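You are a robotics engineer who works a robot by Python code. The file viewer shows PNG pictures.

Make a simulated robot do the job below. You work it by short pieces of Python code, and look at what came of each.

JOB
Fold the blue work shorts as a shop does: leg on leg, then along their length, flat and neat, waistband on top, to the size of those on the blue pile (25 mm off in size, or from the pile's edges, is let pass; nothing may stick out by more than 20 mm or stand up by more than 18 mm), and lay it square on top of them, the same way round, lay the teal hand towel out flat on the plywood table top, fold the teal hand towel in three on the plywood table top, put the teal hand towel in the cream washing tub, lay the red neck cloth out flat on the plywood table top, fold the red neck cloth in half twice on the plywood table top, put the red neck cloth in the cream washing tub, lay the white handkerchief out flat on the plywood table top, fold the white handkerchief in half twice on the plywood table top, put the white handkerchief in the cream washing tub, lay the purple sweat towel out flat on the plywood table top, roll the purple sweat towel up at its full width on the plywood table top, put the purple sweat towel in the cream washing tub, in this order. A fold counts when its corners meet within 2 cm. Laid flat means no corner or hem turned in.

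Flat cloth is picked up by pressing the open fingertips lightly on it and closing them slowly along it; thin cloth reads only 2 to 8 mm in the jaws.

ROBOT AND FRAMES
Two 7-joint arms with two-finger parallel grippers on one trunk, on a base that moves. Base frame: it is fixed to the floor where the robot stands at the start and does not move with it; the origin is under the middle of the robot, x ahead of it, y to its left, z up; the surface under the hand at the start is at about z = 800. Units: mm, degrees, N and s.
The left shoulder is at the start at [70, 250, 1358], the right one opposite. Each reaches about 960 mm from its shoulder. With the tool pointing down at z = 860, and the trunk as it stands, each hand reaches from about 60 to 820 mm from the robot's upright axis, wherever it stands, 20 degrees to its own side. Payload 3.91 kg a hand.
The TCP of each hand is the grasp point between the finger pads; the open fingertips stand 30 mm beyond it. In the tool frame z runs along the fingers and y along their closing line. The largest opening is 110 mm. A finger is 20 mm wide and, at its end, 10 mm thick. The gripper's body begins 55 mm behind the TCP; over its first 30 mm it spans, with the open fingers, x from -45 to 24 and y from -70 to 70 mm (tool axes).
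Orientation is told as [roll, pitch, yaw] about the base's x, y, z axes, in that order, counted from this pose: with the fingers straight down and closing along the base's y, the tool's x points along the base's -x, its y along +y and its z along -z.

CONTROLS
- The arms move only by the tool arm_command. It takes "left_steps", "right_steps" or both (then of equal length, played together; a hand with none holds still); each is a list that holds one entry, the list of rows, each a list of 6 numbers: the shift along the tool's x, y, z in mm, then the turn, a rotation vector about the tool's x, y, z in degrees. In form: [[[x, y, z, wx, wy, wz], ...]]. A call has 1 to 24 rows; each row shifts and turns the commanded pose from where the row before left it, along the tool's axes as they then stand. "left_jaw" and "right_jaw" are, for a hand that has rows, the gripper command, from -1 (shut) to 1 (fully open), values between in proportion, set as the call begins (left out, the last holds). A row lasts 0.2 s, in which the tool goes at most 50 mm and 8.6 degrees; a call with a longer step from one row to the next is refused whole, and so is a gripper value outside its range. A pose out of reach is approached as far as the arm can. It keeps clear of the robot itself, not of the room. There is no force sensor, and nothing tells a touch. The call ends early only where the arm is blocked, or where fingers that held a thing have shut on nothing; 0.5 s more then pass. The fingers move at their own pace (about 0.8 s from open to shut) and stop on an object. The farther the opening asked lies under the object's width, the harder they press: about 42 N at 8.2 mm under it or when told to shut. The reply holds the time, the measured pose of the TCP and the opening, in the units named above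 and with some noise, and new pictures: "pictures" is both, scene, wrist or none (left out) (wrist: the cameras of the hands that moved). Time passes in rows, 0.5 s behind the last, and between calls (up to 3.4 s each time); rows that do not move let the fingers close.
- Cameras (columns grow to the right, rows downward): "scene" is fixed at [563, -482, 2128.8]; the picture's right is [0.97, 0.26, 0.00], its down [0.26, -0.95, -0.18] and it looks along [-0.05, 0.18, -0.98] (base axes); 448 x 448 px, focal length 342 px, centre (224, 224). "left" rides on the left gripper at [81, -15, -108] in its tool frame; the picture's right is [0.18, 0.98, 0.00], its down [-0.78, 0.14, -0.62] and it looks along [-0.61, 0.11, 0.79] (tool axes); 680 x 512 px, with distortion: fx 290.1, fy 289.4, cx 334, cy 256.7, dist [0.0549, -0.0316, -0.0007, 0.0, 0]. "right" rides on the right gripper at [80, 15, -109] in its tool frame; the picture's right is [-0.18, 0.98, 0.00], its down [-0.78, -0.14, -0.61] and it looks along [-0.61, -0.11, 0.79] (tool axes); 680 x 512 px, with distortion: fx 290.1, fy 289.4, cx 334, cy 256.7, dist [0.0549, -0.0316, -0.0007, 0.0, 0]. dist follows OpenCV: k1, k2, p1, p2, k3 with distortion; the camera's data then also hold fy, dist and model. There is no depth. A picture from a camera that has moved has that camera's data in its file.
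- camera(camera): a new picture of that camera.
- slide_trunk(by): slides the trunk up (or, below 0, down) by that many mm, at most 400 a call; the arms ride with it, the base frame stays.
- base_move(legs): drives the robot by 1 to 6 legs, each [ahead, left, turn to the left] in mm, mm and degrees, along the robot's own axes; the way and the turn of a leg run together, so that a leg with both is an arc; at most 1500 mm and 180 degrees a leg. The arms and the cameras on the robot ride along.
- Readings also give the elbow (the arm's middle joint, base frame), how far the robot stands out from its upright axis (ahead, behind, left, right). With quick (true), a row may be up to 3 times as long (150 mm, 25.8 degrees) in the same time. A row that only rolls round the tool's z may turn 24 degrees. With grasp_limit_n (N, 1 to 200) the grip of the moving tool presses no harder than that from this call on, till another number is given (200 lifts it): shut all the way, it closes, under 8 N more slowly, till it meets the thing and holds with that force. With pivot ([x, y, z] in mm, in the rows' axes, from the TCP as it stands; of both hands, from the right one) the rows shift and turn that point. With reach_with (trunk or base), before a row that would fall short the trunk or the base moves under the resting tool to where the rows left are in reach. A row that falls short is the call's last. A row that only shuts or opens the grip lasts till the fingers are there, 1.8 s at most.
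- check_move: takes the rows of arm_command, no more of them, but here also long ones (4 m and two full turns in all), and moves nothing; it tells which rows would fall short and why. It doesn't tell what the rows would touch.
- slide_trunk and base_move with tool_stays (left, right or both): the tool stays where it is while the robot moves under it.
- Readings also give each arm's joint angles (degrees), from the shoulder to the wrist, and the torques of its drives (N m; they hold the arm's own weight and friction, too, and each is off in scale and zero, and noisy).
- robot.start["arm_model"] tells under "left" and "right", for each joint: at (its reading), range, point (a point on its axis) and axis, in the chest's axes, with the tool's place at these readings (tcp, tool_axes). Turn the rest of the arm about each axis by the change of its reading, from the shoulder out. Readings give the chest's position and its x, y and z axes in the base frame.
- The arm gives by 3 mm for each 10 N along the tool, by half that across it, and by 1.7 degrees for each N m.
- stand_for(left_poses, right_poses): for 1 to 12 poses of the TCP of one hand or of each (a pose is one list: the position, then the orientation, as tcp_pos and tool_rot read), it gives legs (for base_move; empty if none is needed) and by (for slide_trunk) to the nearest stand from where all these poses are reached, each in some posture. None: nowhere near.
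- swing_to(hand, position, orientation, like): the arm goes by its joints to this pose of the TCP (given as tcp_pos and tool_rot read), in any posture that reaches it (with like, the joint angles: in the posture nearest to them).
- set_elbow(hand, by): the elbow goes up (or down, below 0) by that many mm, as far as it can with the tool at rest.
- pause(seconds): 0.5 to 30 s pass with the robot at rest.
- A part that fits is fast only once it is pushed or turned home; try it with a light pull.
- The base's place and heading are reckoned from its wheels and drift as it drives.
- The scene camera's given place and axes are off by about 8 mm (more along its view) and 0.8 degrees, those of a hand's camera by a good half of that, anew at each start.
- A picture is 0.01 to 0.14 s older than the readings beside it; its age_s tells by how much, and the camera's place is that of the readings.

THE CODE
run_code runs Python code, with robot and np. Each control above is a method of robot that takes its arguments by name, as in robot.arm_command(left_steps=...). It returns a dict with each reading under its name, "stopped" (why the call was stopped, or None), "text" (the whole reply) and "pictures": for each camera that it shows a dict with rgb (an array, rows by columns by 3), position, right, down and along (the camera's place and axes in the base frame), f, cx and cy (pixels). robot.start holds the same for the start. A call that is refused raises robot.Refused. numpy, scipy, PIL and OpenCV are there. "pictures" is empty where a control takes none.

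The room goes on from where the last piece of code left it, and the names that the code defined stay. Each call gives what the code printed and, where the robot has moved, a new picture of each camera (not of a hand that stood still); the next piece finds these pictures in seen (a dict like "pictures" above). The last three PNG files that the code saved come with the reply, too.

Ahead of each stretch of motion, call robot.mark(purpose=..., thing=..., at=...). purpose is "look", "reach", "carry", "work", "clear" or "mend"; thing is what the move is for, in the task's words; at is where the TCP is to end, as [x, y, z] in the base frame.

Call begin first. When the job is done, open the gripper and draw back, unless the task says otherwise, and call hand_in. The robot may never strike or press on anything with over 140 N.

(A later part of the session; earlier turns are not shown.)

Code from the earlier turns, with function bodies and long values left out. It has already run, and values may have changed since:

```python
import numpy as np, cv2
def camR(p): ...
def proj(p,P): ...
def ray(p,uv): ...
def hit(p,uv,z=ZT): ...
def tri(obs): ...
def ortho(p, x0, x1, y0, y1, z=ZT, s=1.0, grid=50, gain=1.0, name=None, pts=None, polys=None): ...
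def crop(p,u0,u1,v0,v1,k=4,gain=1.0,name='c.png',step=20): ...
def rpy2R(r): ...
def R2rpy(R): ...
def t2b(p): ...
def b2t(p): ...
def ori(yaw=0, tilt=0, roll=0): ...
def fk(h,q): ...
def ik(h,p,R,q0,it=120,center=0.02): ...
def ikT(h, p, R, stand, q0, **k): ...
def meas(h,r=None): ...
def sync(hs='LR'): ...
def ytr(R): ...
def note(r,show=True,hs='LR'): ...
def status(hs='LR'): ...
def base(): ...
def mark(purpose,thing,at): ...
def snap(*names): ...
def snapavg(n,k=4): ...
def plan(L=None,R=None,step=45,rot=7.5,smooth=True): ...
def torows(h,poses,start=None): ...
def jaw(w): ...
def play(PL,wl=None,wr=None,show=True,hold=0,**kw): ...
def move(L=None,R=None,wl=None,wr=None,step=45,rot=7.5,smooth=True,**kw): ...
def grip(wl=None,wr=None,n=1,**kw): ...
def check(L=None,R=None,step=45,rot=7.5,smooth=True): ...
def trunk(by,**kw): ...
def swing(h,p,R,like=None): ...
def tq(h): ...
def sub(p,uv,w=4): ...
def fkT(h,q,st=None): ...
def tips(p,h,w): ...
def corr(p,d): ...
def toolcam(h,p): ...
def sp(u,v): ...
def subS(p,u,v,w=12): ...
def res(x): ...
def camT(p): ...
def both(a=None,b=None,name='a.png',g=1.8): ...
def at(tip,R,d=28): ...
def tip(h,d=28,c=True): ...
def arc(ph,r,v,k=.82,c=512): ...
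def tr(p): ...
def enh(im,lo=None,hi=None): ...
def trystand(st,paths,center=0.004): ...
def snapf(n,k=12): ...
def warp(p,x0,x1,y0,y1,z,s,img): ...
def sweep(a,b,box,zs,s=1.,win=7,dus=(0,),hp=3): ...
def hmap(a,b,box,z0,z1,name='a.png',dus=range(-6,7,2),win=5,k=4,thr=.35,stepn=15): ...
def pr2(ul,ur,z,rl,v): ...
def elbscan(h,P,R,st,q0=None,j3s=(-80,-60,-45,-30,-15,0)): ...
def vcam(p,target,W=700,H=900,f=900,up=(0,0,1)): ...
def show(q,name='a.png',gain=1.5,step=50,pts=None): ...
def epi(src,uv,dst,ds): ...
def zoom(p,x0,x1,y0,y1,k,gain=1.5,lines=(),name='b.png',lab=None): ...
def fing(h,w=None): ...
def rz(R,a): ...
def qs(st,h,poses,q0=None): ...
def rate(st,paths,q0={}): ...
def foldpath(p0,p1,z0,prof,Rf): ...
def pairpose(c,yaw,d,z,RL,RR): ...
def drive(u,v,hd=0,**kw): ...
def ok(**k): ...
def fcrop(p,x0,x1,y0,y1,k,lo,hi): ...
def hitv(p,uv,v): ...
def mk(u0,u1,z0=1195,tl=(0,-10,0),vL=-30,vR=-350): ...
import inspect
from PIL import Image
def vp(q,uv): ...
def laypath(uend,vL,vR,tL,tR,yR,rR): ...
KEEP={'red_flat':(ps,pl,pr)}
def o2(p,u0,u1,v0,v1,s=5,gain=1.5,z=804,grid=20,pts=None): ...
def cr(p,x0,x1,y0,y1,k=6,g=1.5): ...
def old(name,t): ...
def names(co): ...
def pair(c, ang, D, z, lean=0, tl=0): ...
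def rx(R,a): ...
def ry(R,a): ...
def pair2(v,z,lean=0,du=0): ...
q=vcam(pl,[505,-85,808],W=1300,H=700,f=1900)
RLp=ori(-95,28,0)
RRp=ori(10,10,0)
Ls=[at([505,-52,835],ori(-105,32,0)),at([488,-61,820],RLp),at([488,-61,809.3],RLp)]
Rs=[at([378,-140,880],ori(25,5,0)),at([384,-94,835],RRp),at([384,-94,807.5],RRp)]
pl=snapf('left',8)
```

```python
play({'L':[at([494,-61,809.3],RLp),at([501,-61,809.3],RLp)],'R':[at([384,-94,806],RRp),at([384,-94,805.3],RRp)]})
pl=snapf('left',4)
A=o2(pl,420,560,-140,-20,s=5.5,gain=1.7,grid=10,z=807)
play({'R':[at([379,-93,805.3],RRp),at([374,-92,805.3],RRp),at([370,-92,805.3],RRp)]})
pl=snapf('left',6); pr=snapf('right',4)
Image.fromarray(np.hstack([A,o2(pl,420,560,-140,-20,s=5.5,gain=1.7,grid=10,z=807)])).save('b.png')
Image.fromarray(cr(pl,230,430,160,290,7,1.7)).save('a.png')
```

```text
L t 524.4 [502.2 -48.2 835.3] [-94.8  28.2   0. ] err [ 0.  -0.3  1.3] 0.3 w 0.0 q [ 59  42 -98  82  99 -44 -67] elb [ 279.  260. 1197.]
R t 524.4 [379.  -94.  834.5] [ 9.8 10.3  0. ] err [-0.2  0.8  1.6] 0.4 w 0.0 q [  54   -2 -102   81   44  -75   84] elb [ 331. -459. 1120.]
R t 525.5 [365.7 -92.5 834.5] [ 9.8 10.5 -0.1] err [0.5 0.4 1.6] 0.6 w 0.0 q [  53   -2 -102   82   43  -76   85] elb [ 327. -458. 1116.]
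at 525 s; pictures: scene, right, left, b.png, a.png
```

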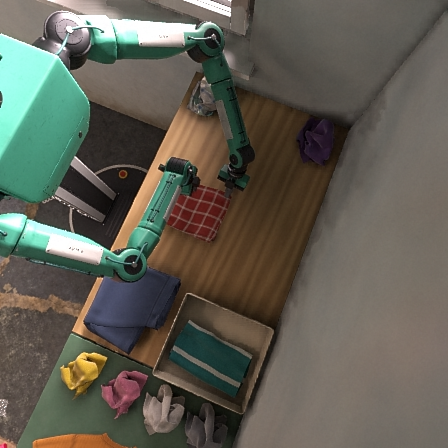

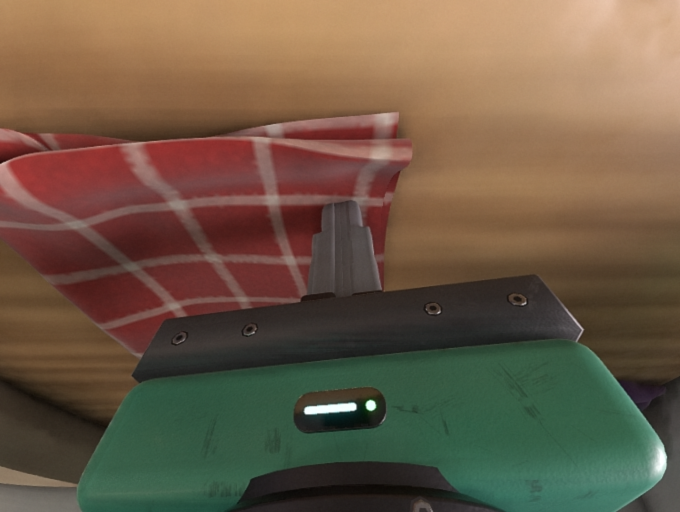

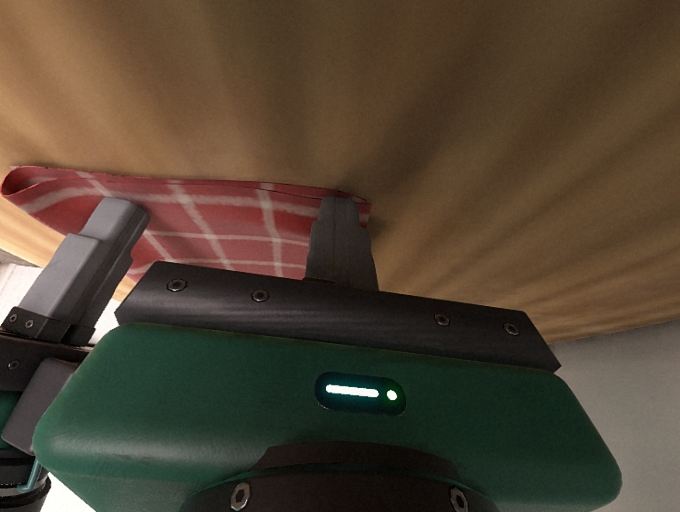

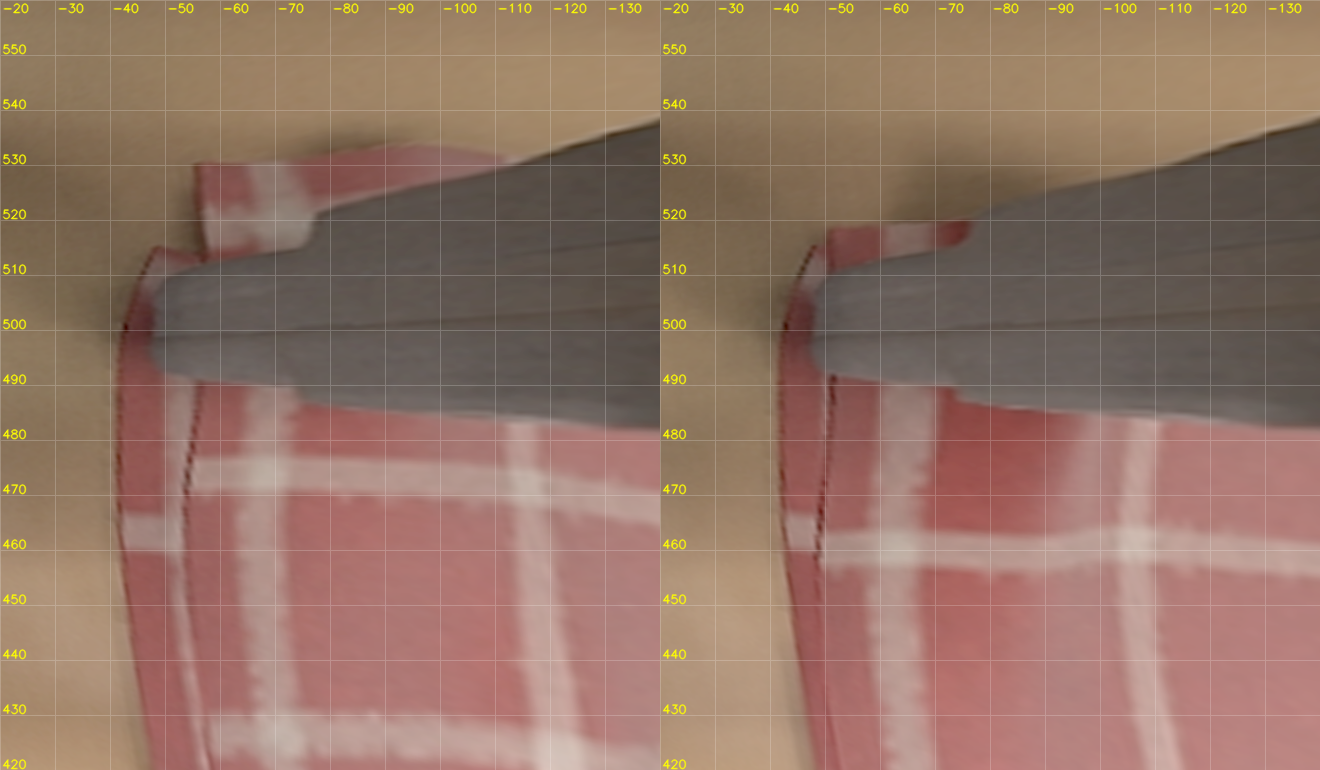

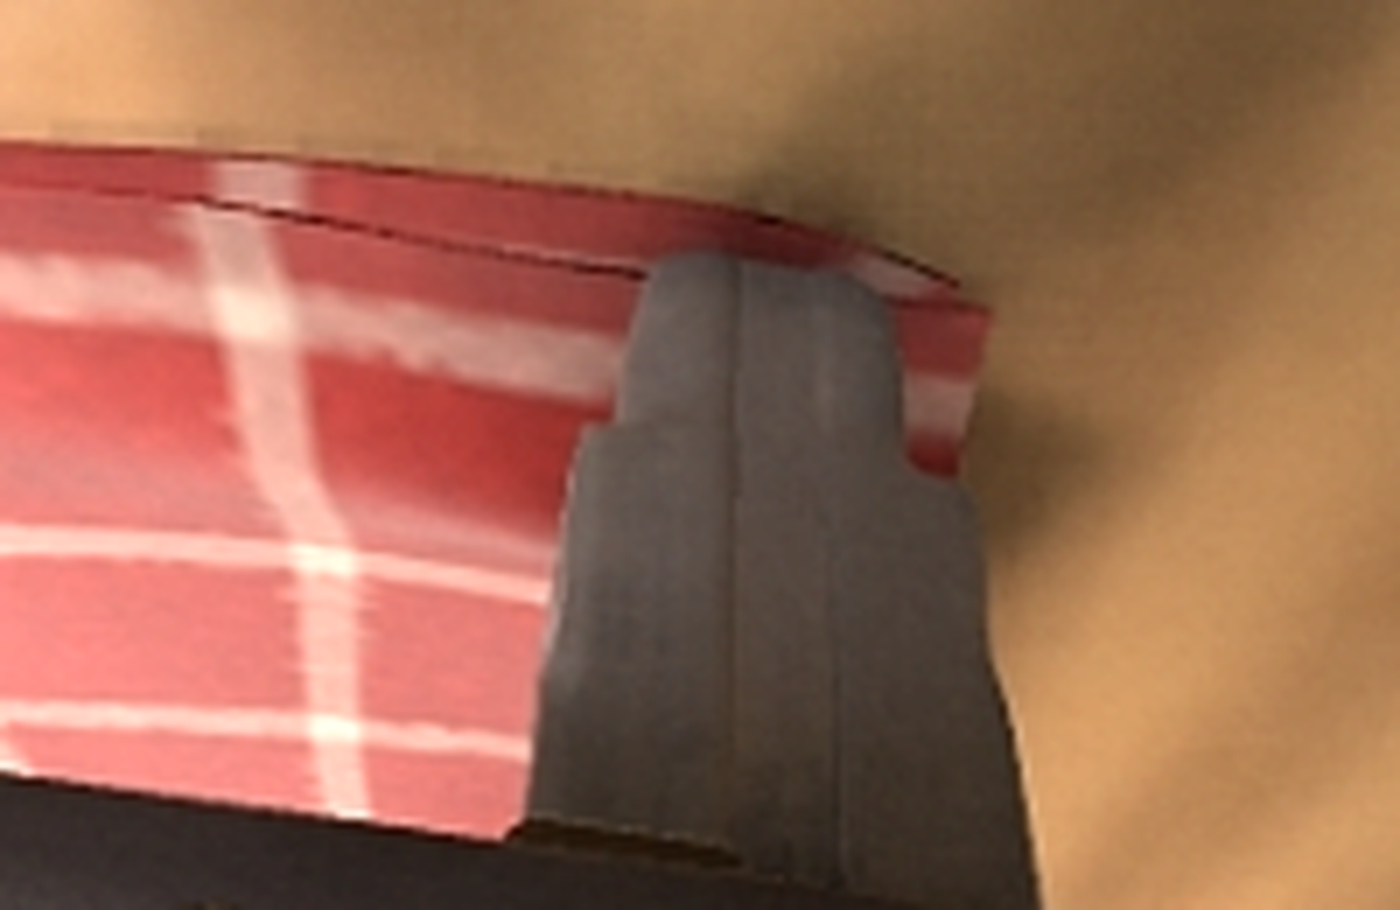

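```python
mark('clear','red neck cloth',[545,-26,857])
Ls=[at([501,-58,828],RLp),at([535,-45,832],ori(-135,44,0))]
Rs=[at([370,-92,840],RRp),at([350,-110,875],ori(5,10,0))]
if ok(L=Ls,R=Rs):
    move(L=Ls[:1],R=Rs[:1],step=30)
    move(L=Ls[1:],R=Rs[1:],wl=90,wr=56,step=40,rot=8.3)
pl=snapf('left',12); ps=snapf('scene',8); pr=snapf('right',6)
q=vcam(pl,[500,-95,808],W=1300,H=700,f=1700); show(q,'a.png',gain=1.9)
ortho(ps,250,600,-380,50,z=808,s=2.6,gain=1.3,name='b.png')
print(pl['position'])
```

```text
7 rows: every row is in reach
L t 526.4 [502.3 -44.8 853.4] [-94.9  28.1   0.1] err [0.2 0.1 0.7] 0.2 w 0.0 q [ 62  44 -99  84  99 -44 -65] elb [ 278.  268. 1211.]
R t 526.4 [364.9 -92.3 867.5] [ 9.8 10.3 -0.1] err [-0.3  0.6 -0.1] 0.4 w 0.0 q [  55   -2 -100   87   45  -80   86] elb [ 336. -463. 1127.]
L t 528.7 [549.2 -31.6 852.2] [-134.9   44.1    0. ] err [ 0.5 -0.3  0.1] 0.1 w 89.6 q [  60   26  -91   45  120  -84 -126] elb [ 332.  163. 1173.]
R t 528.7 [ 345.2 -110.   903. ] [ 4.9 10.2 -0.1] err [0.1 0.4 0.4] 0.3 w 55.7 q [ 56   1 -99  95  45 -86  94] elb [ 343. -480. 1134.]
[635.4  77.8 878.4]
at 529 s; pictures: scene, right, left, a.png, b.png
```

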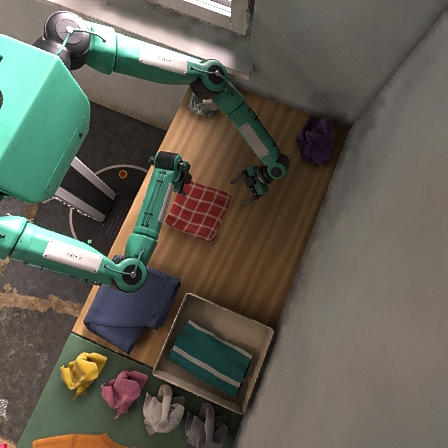

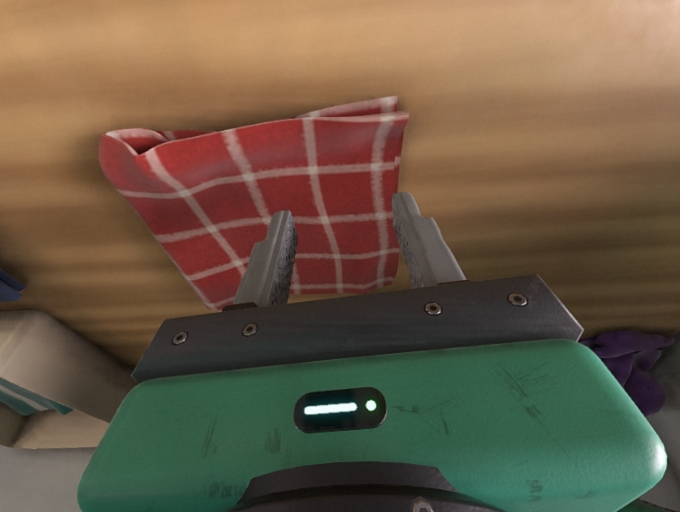

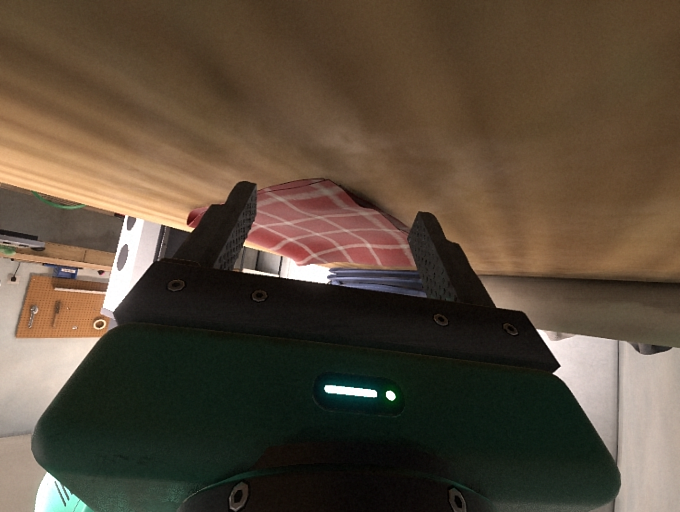

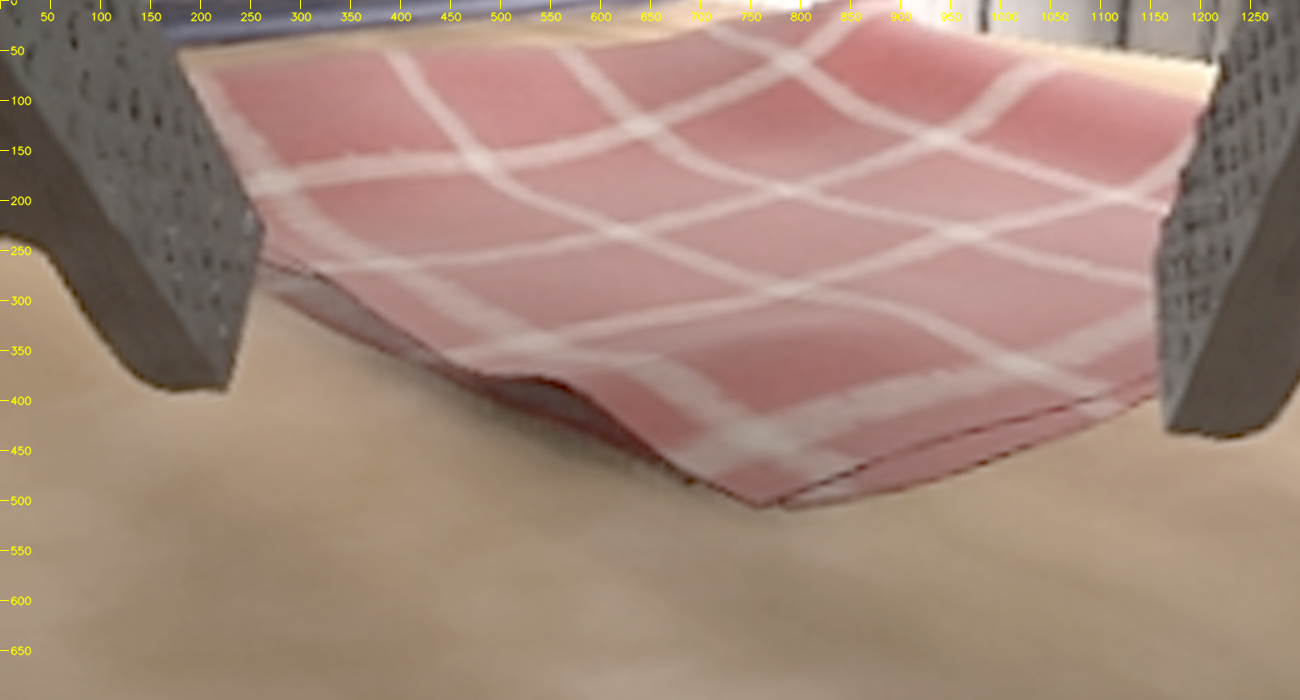

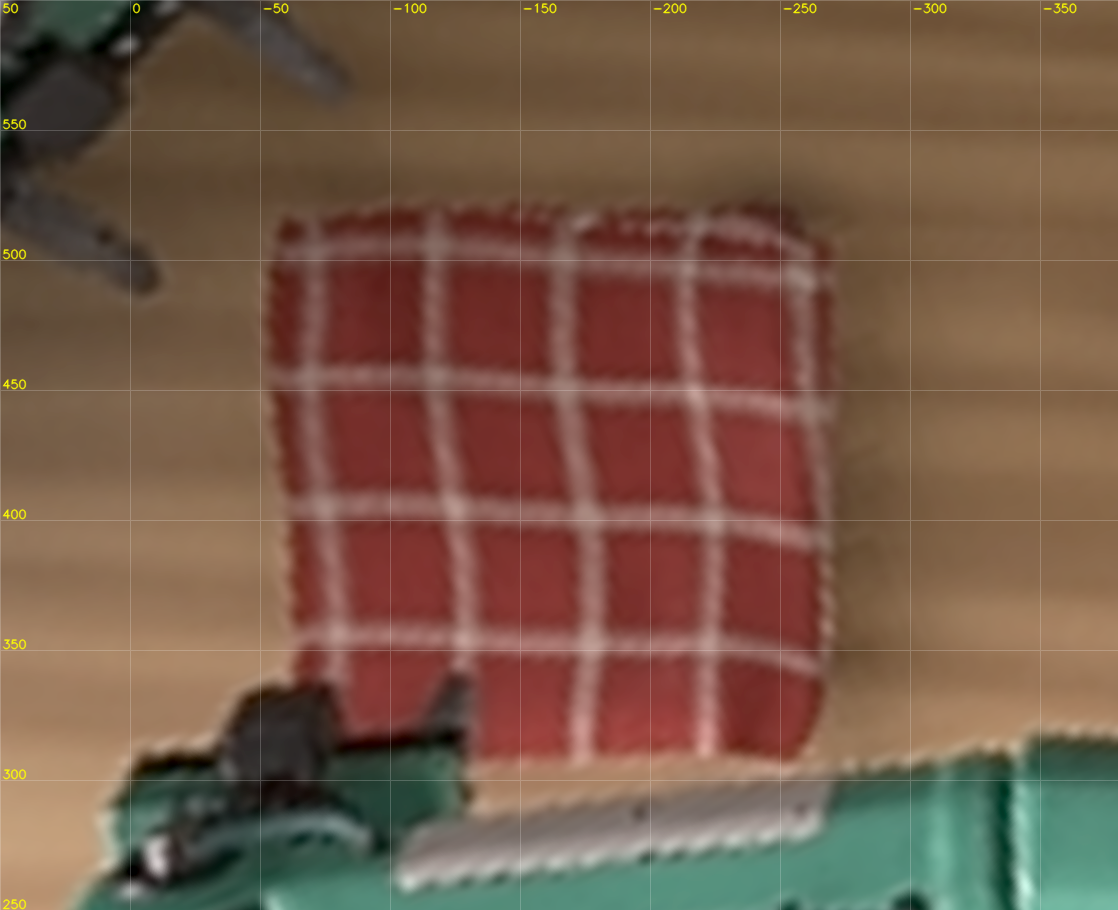

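```python
print(hit(q,(692,483),804),hit(q,(758,508),806),hit(q,(788,509),805.5))
note(robot.pause(seconds=2),False)
pr=snapf('right',8); ps=snapf('scene',10)
KEEP['red_folded']=(ps,pl,pr)
Image.fromarray(o2(pr,270,440,-290,-20,s=4.5,gain=1.2,grid=20,z=806)).save('b.png')
ortho(ps,450,900,-820,-420,z=825,s=2.2,gain=1.4,name='a.png')
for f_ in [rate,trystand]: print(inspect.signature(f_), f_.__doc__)
print(base())
```

```text
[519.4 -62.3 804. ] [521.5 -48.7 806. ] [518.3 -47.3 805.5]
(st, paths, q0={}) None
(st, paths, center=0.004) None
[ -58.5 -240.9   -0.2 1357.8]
at 531 s; pictures: scene, b.png, a.png
```

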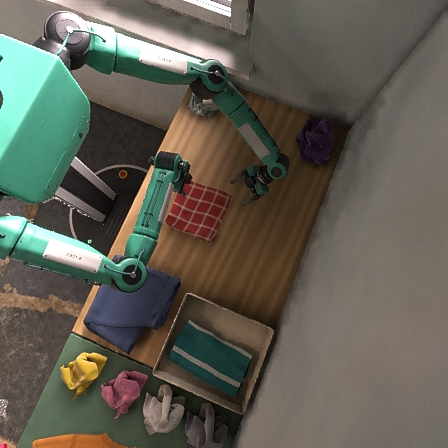

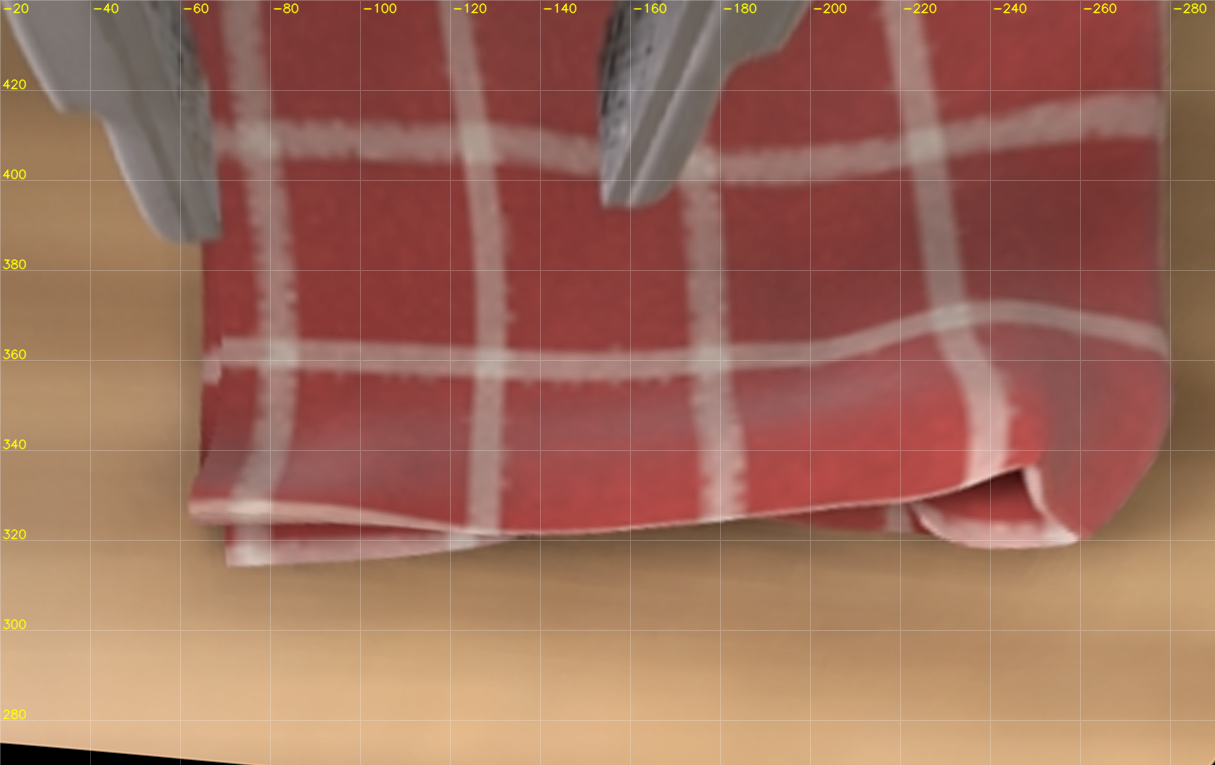

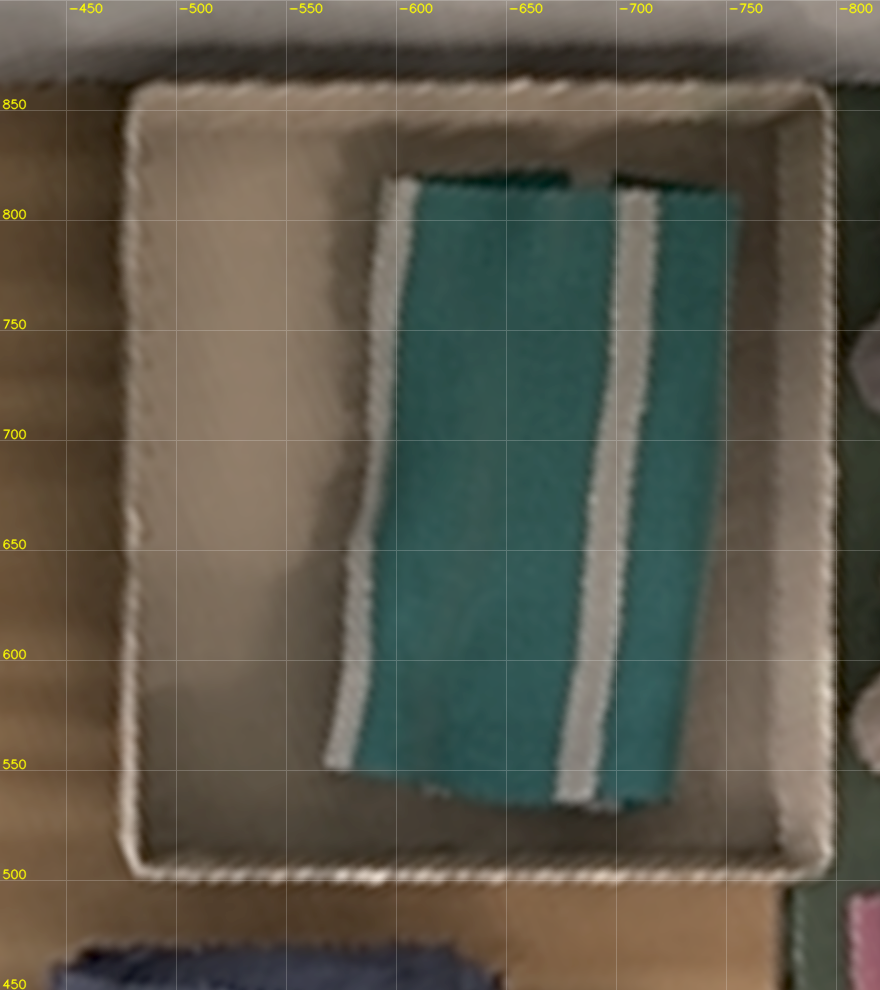

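```python
RLc=ori(-180,-10,3); RRc=ori(0,15,-3)
print(np.round(RLc,2),np.round(RRc,2))
def pairT(u,v,z,D=150,lean=0,ang=0):
    e=np.array([np.cos(np.radians(ang)),np.sin(np.radians(ang))])
    return at([*(np.array([u,v])+e*D/2),z],rz(rx(RLc,lean),ang)),at([*(np.array([u,v])-e*D/2),z],rz(rx(RRc,lean),ang))
PT=[pairT(635,-735,1060),pairT(635,-725,1005),pairT(635,-650,915),pairT(635,-585,850),pairT(635,-570,835),pairT(635,-540,840),pairT(635,-540,930)]
paths={'L':[p[0] for p in PT],'R':[p[1] for p in PT]}
for st in [(-30,-470,-30,1262),(-40,-470,-15,1300),(-45,-480,-20,1357),(-45,-480,-10,1357),(-45,-520,-10,1300),(-45,-480,-20,1300)]:
    try: print(st,rate(st,paths))
    except Exception as e: print(e)
```

```text
[[ 1.   0.   0.2]
 [ 0.  -1.  -0.1]
 [ 0.2  0.1 -1. ]] [[-1.   0.   0.3]
 [-0.   1.  -0.1]
 [-0.3 -0.1 -1. ]]
(-30, -470, -30, 1262)  | L e0 j2 20..46 j4 63..87 j6 82 j7 -107..-103 elb v-375..-187 u530..551 z1150 | R e0 j2 -12..10 j4 67..84 j6 84 j7 43..55 elb v-965..-804 u222..277 z1097
(-30, -470, -30, 1262) None
(-40, -470, -15, 1300)  | L e0 j2 -9..21 j4 31..67 j6 79 j7 -123..-117 elb v-429..-217 u448..478 z1152 | R e0 j2 4..30 j4 76..96 j6 83 j7 51..64 elb v-999..-833 u256..320 z1115
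(-40, -470, -15, 1300) None
(-45, -480, -20, 1357)  | L e0 j2 1..28 j4 41..68 j6 75 j7 -120..-116 elb v-411..-221 u466..481 z1182 | R e0 j2 -5..21 j4 62..89 j6 80 j7 49..56 elb v-986..-796 u242..280 z1131
(-45, -480, -20, 1357) None
(-45, -480, -10, 1357)  | L e1146 j2 -23..-23 j4 2..3 j6 115 j7 -172..-138 elb v-479..-427 u93..392 z1286 | R e0 j2 7..35 j4 73..99 j6 81 j7 54..64 elb v-1008..-827 u268..320 z1133
(-45, -480, -10, 1357) None
(-45, -520, -10, 1300)  | L e0 j2 -9..19 j4 34..65 j6 79 j7 -125..-122 elb v-437..-236 u437..451 z1152 | R e0 j2 4..31 j4 76..99 j6 85 j7 58..69 elb v-1027..-848 u291..348 z1117
(-45, -520, -10, 1300) None
(-45, -480, -20, 1300)  | L e0 j2 2..30 j4 44..73 j6 79 j7 -117..-114 elb v-406..-211 u478..491 z1156 | R e0 j2 -3..21 j4 69..90 j6 83 j7 49..60 elb v-989..-817 u245..298 z1113
(-45, -480, -20, 1300) None
at 531 s; pictures: none, as the robot has not moved
```

```python
pL=np.array([492,-63.]); pR=np.array([347,-83.])
Ls=[at([520,-52,850],ori(-160,15,2)),at([*pL,838],RLc)]
Rs=[at([345,-95,858],ori(2,13,-2)),at([*pR,842],RRc)]
if ok(L=Ls,R=Rs):
    mark('reach','red neck cloth',[488,-62,833])
    move(L=Ls,R=Rs,wl=56,wr=56,step=40,rot=8.3)
pl=snapf('left',6); pr=snapf('right',6)
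Image.fromarray(np.vstack([o2(pl,440,540,-160,0,s=6,gain=1.6,grid=10,z=806.5),o2(pr,300,400,-160,0,s=6,gain=1.2,grid=10,z=805)])).save('a.png')
```

```text
10 rows: every row is in reach
L t 532.9 [487.4 -61.7 866.9] [-179.8  -10.     3.1] err [ 0.3 -0.1  1.4] 0.2 w 56.3 q [  70   38 -109   98   57  -56 -106] elb [ 315.  240. 1237.]
R t 532.9 [339.6 -81.7 868.9] [ 0.1 15.3 -3.1] err [-0.2 -0.1 -0.1] 0.3 w 55.7 q [  53   -6 -102   87   39  -88  100] elb [ 327. -436. 1117.]
at 533 s; pictures: scene, right, left, a.png
```

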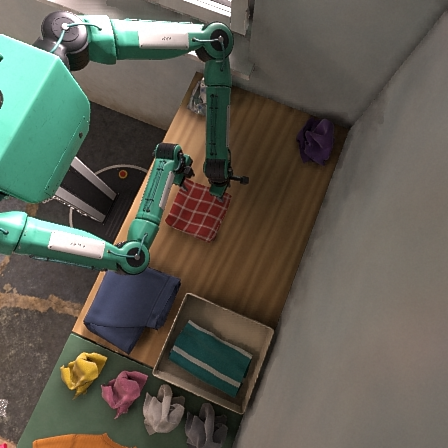

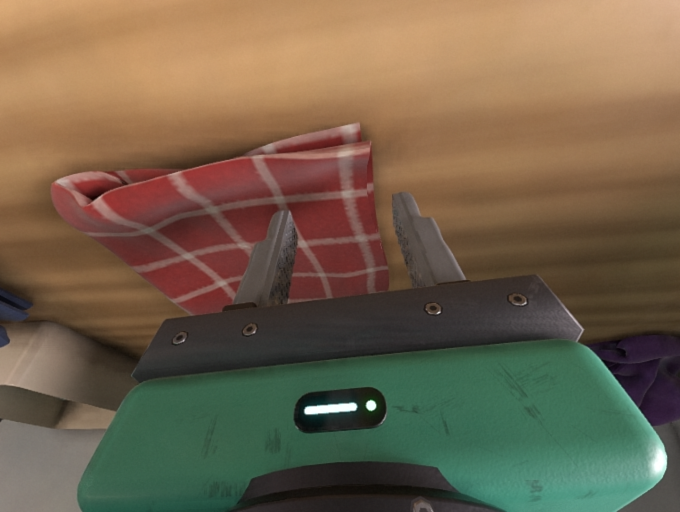

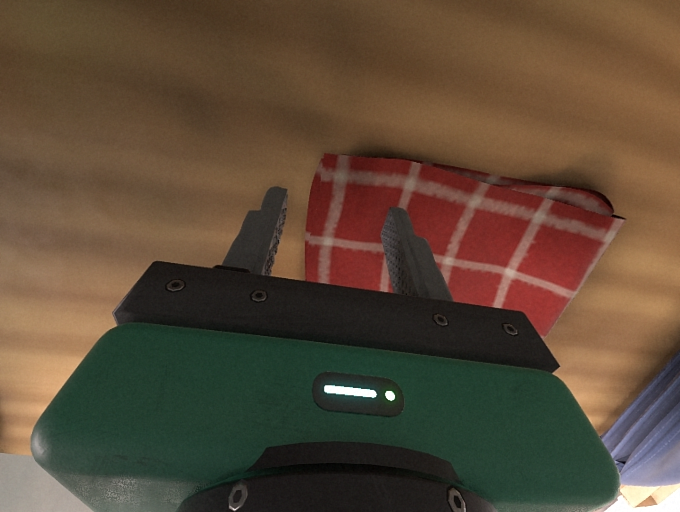

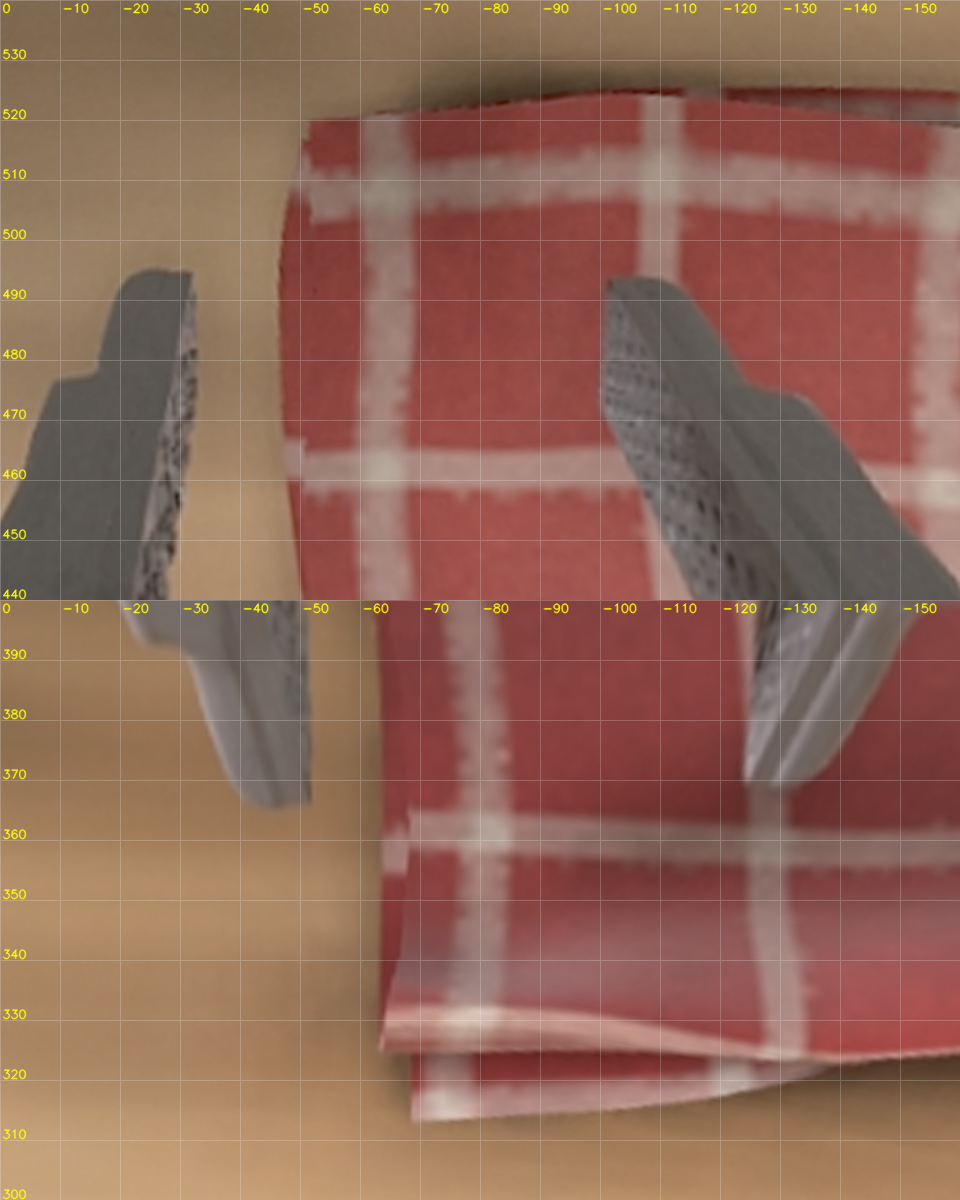

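```python
pL=np.array([497,-67.]); pR=np.array([347,-83.])
move(L=[at([*pL,816],RLc),at([*pL,805],RLc)],R=[at([*pR,816],RRc),at([*pR,804],RRc)],step=25)
grip(wl=0,wr=0,grasp_limit_n=30)
pl=snapf('left',6); pr=snapf('right',6); ps=snapf('scene',6)
Image.fromarray(np.hstack([cr(pl,260,430,130,270,4,1.7),cr(pr,260,430,130,270,4,1.2)])).save('a.png')
```

```text
L t 533.7 [492.8 -66.1 835.8] [-179.8   -9.9    2.9] err [ 0.7 -0.6  3.3] 0.3 w 56.6 q [  67   36 -110   93   56  -53 -106] elb [ 318.  225. 1220.]
R t 533.7 [339.4 -82.1 833.5] [ 0.1 15.4 -2.9] err [-0.3 -0.5  2.5] 0.5 w 55.7 q [  51   -6 -104   82   37  -83  100] elb [ 317. -432. 1107.]
L t 535.7 [492.4 -66.2 836.1] [179.9  -9.9   3.2] err [ 0.2 -0.6  3.6] 0.2 w 3.8 q [  67   36 -110   93   56  -53 -107] elb [ 318.  225. 1220.]
R t 535.7 [339.7 -80.9 834.4] [ 0.1 15.1 -3.2] err [-0.1  0.7  3.4] 0.3 w 3.8 q [  51   -6 -104   82   38  -83   99] elb [ 317. -430. 1107.]
at 536 s; pictures: scene, right, left, a.png
```

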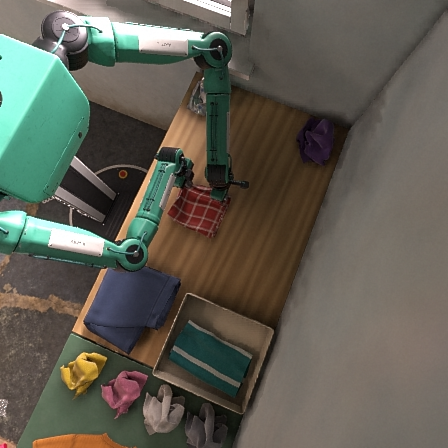

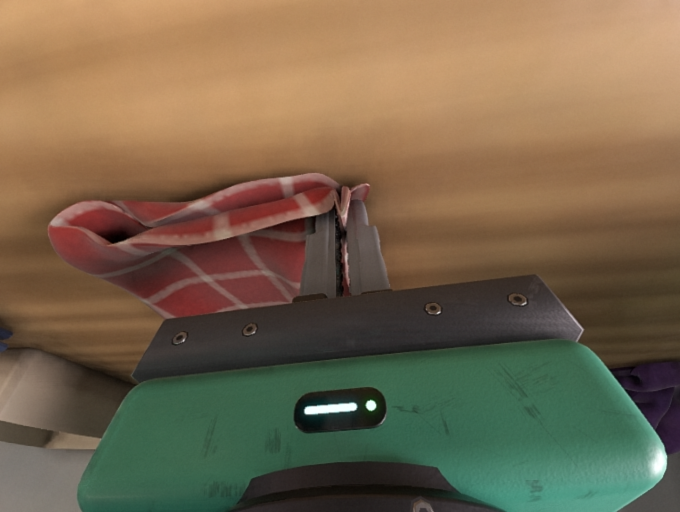

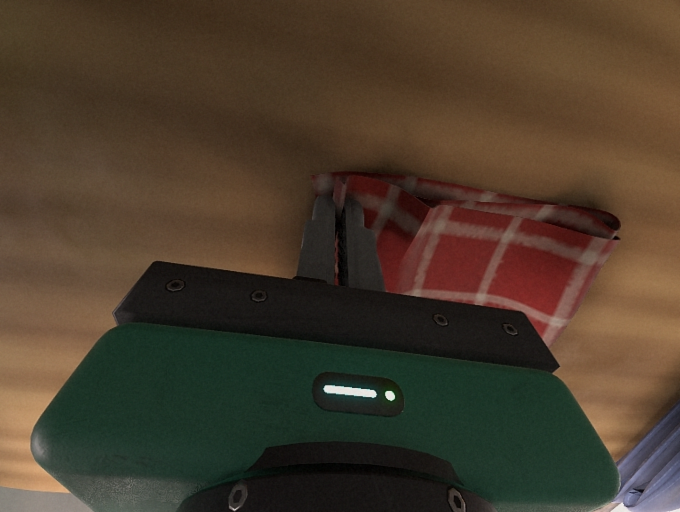

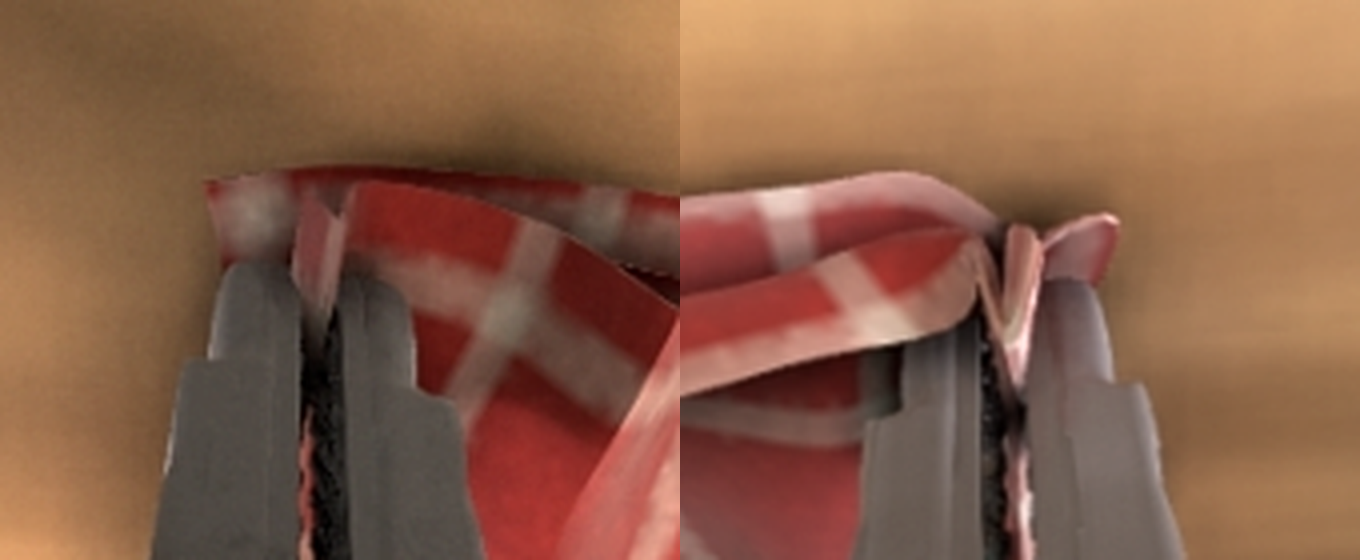

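```python
pl=snapf('left',14); pr=snapf('right',14); ps=snapf('scene',14)
q=vcam(pl,[505,-140,812],W=1400,H=700,f=1000); show(q,'a.png',gain=2.3)
q2=vcam(pr,[335,-150,812],W=1400,H=700,f=1000); show(q2,'b.png',gain=1.3)
ortho(ps,270,560,-300,0,z=808,s=3.2,gain=1.3,name='c.png')
```

```text
at 536 s; pictures: a.png, b.png, c.png
```

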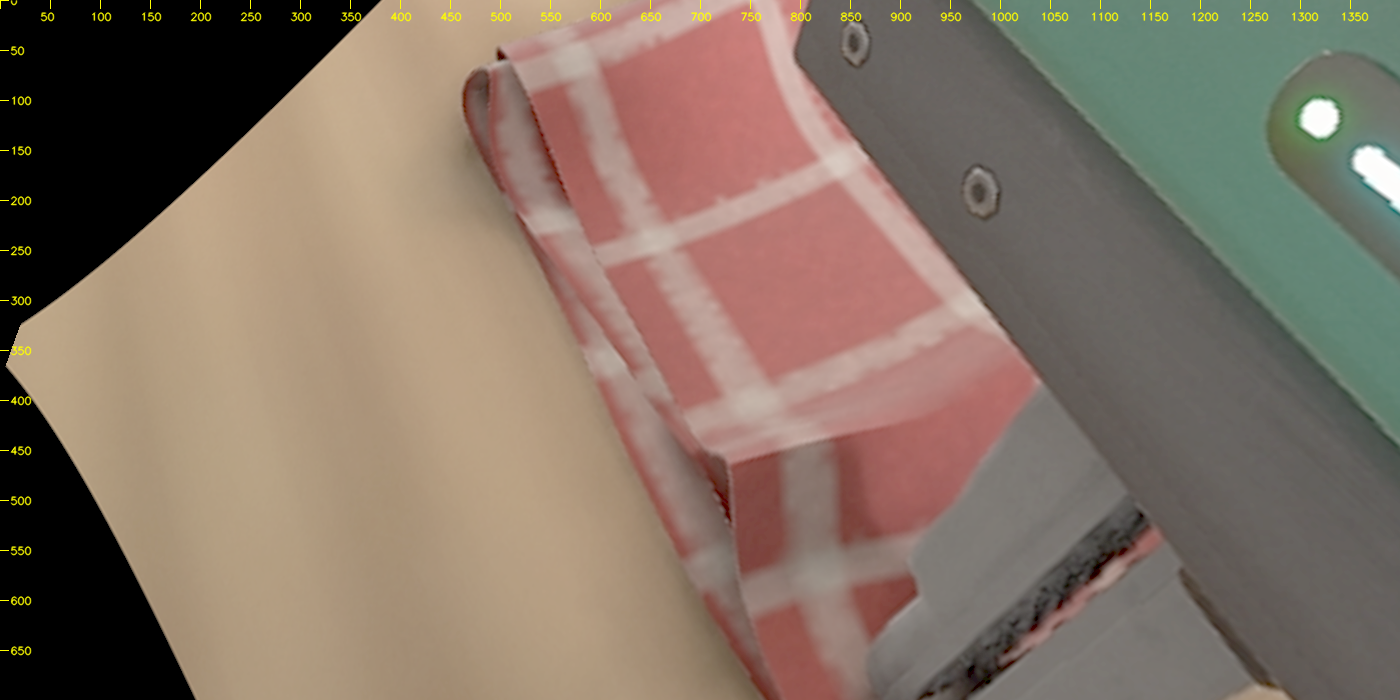

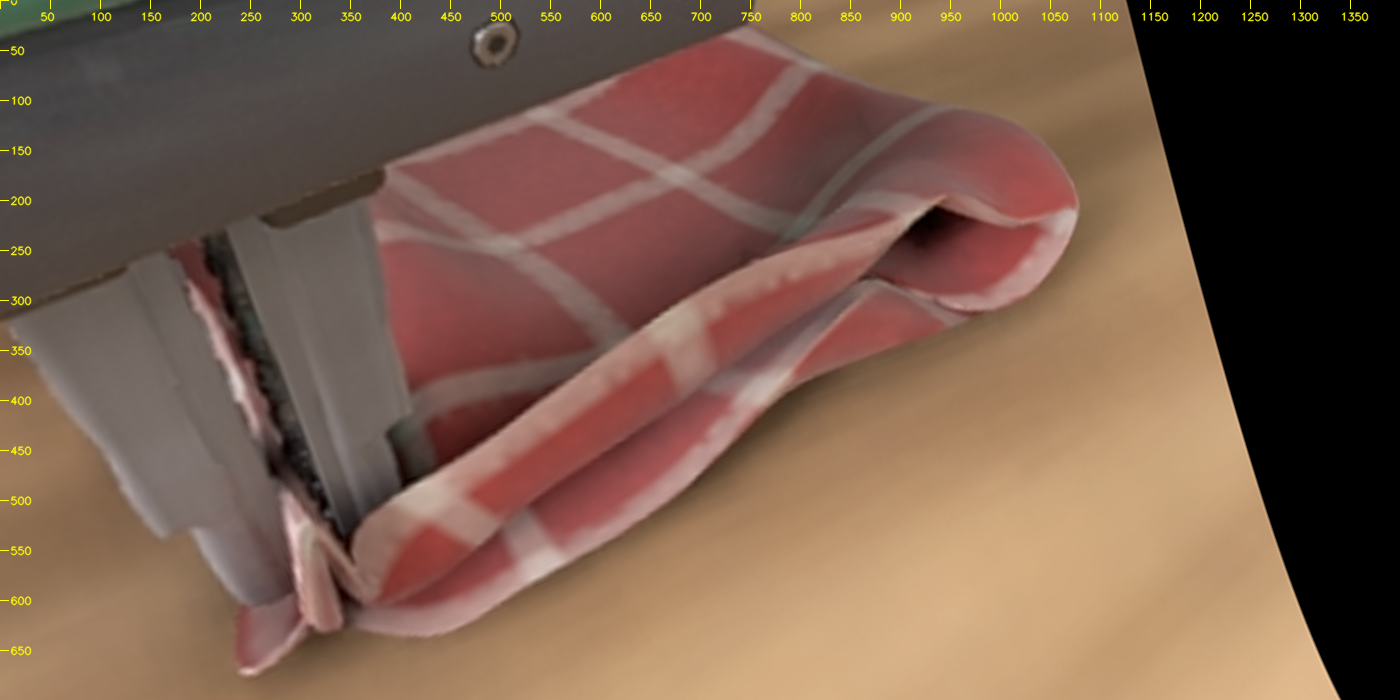

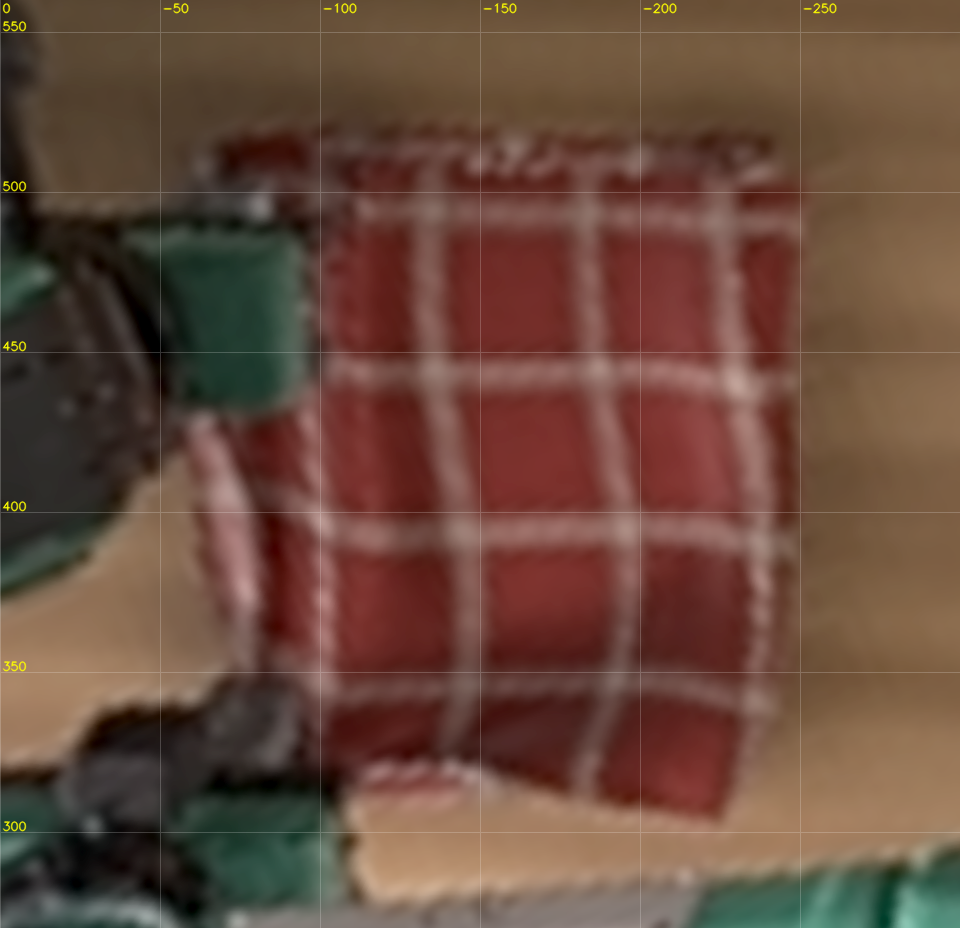

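```python
print('2nd stripe',hit(pl,(387,208),809),'corner3',hit(pl,(312,175),806))
def flap(dv,z,dvR=None,du=0,duR=None,lean=0):
    dvR=dv if dvR is None else dvR; duR=du if duR is None else duR
    return at([pL[0]+du,pL[1]+dv,z+1],rx(RLc,lean)),at([pR[0]+duR,pR[1]+dvR,z],rx(RRc,lean))
P=[flap(-2,818),flap(-14,855),flap(-45,905),flap(-95,938)]
if ok(L=[p[0] for p in P],R=[p[1] for p in P]):
    mark('mend','red neck cloth',[492,-161,967])
    move(L=[p[0] for p in P],R=[p[1] for p in P],step=22)
pl=snapf('left',10); pr=snapf('right',8); ps=snapf('scene',10)
Image.fromarray(o2(pl,440,560,-280,-10,s=5,gain=1.8,grid=10,z=806)).save('b.png')
ortho(ps,270,560,-300,0,z=806,s=3.2,gain=1.3,name='a.png')
```

```text
2nd stripe [506.6 -93.7 809. ] corner3 [517.5 -50.  806. ]
4 rows: every row is in reach
L t 538.8 [ 492.9 -161.1  967.1] [180.   -9.8   3.1] err [ 0.7 -0.6  0.6] 0.2 w 3.8 q [  78   30 -105  103   64  -67  -99] elb [ 361.  187. 1274.]
R t 538.8 [ 339.4 -176.3  964.6] [ 0.1 15.  -3.1] err [-0.3  0.3 -0.4] 0.1 w 3.8 q [ 60   8 -97 110  45 -97 102] elb [ 356. -531. 1158.]
at 539 s; pictures: scene, right, left, b.png, a.png
```

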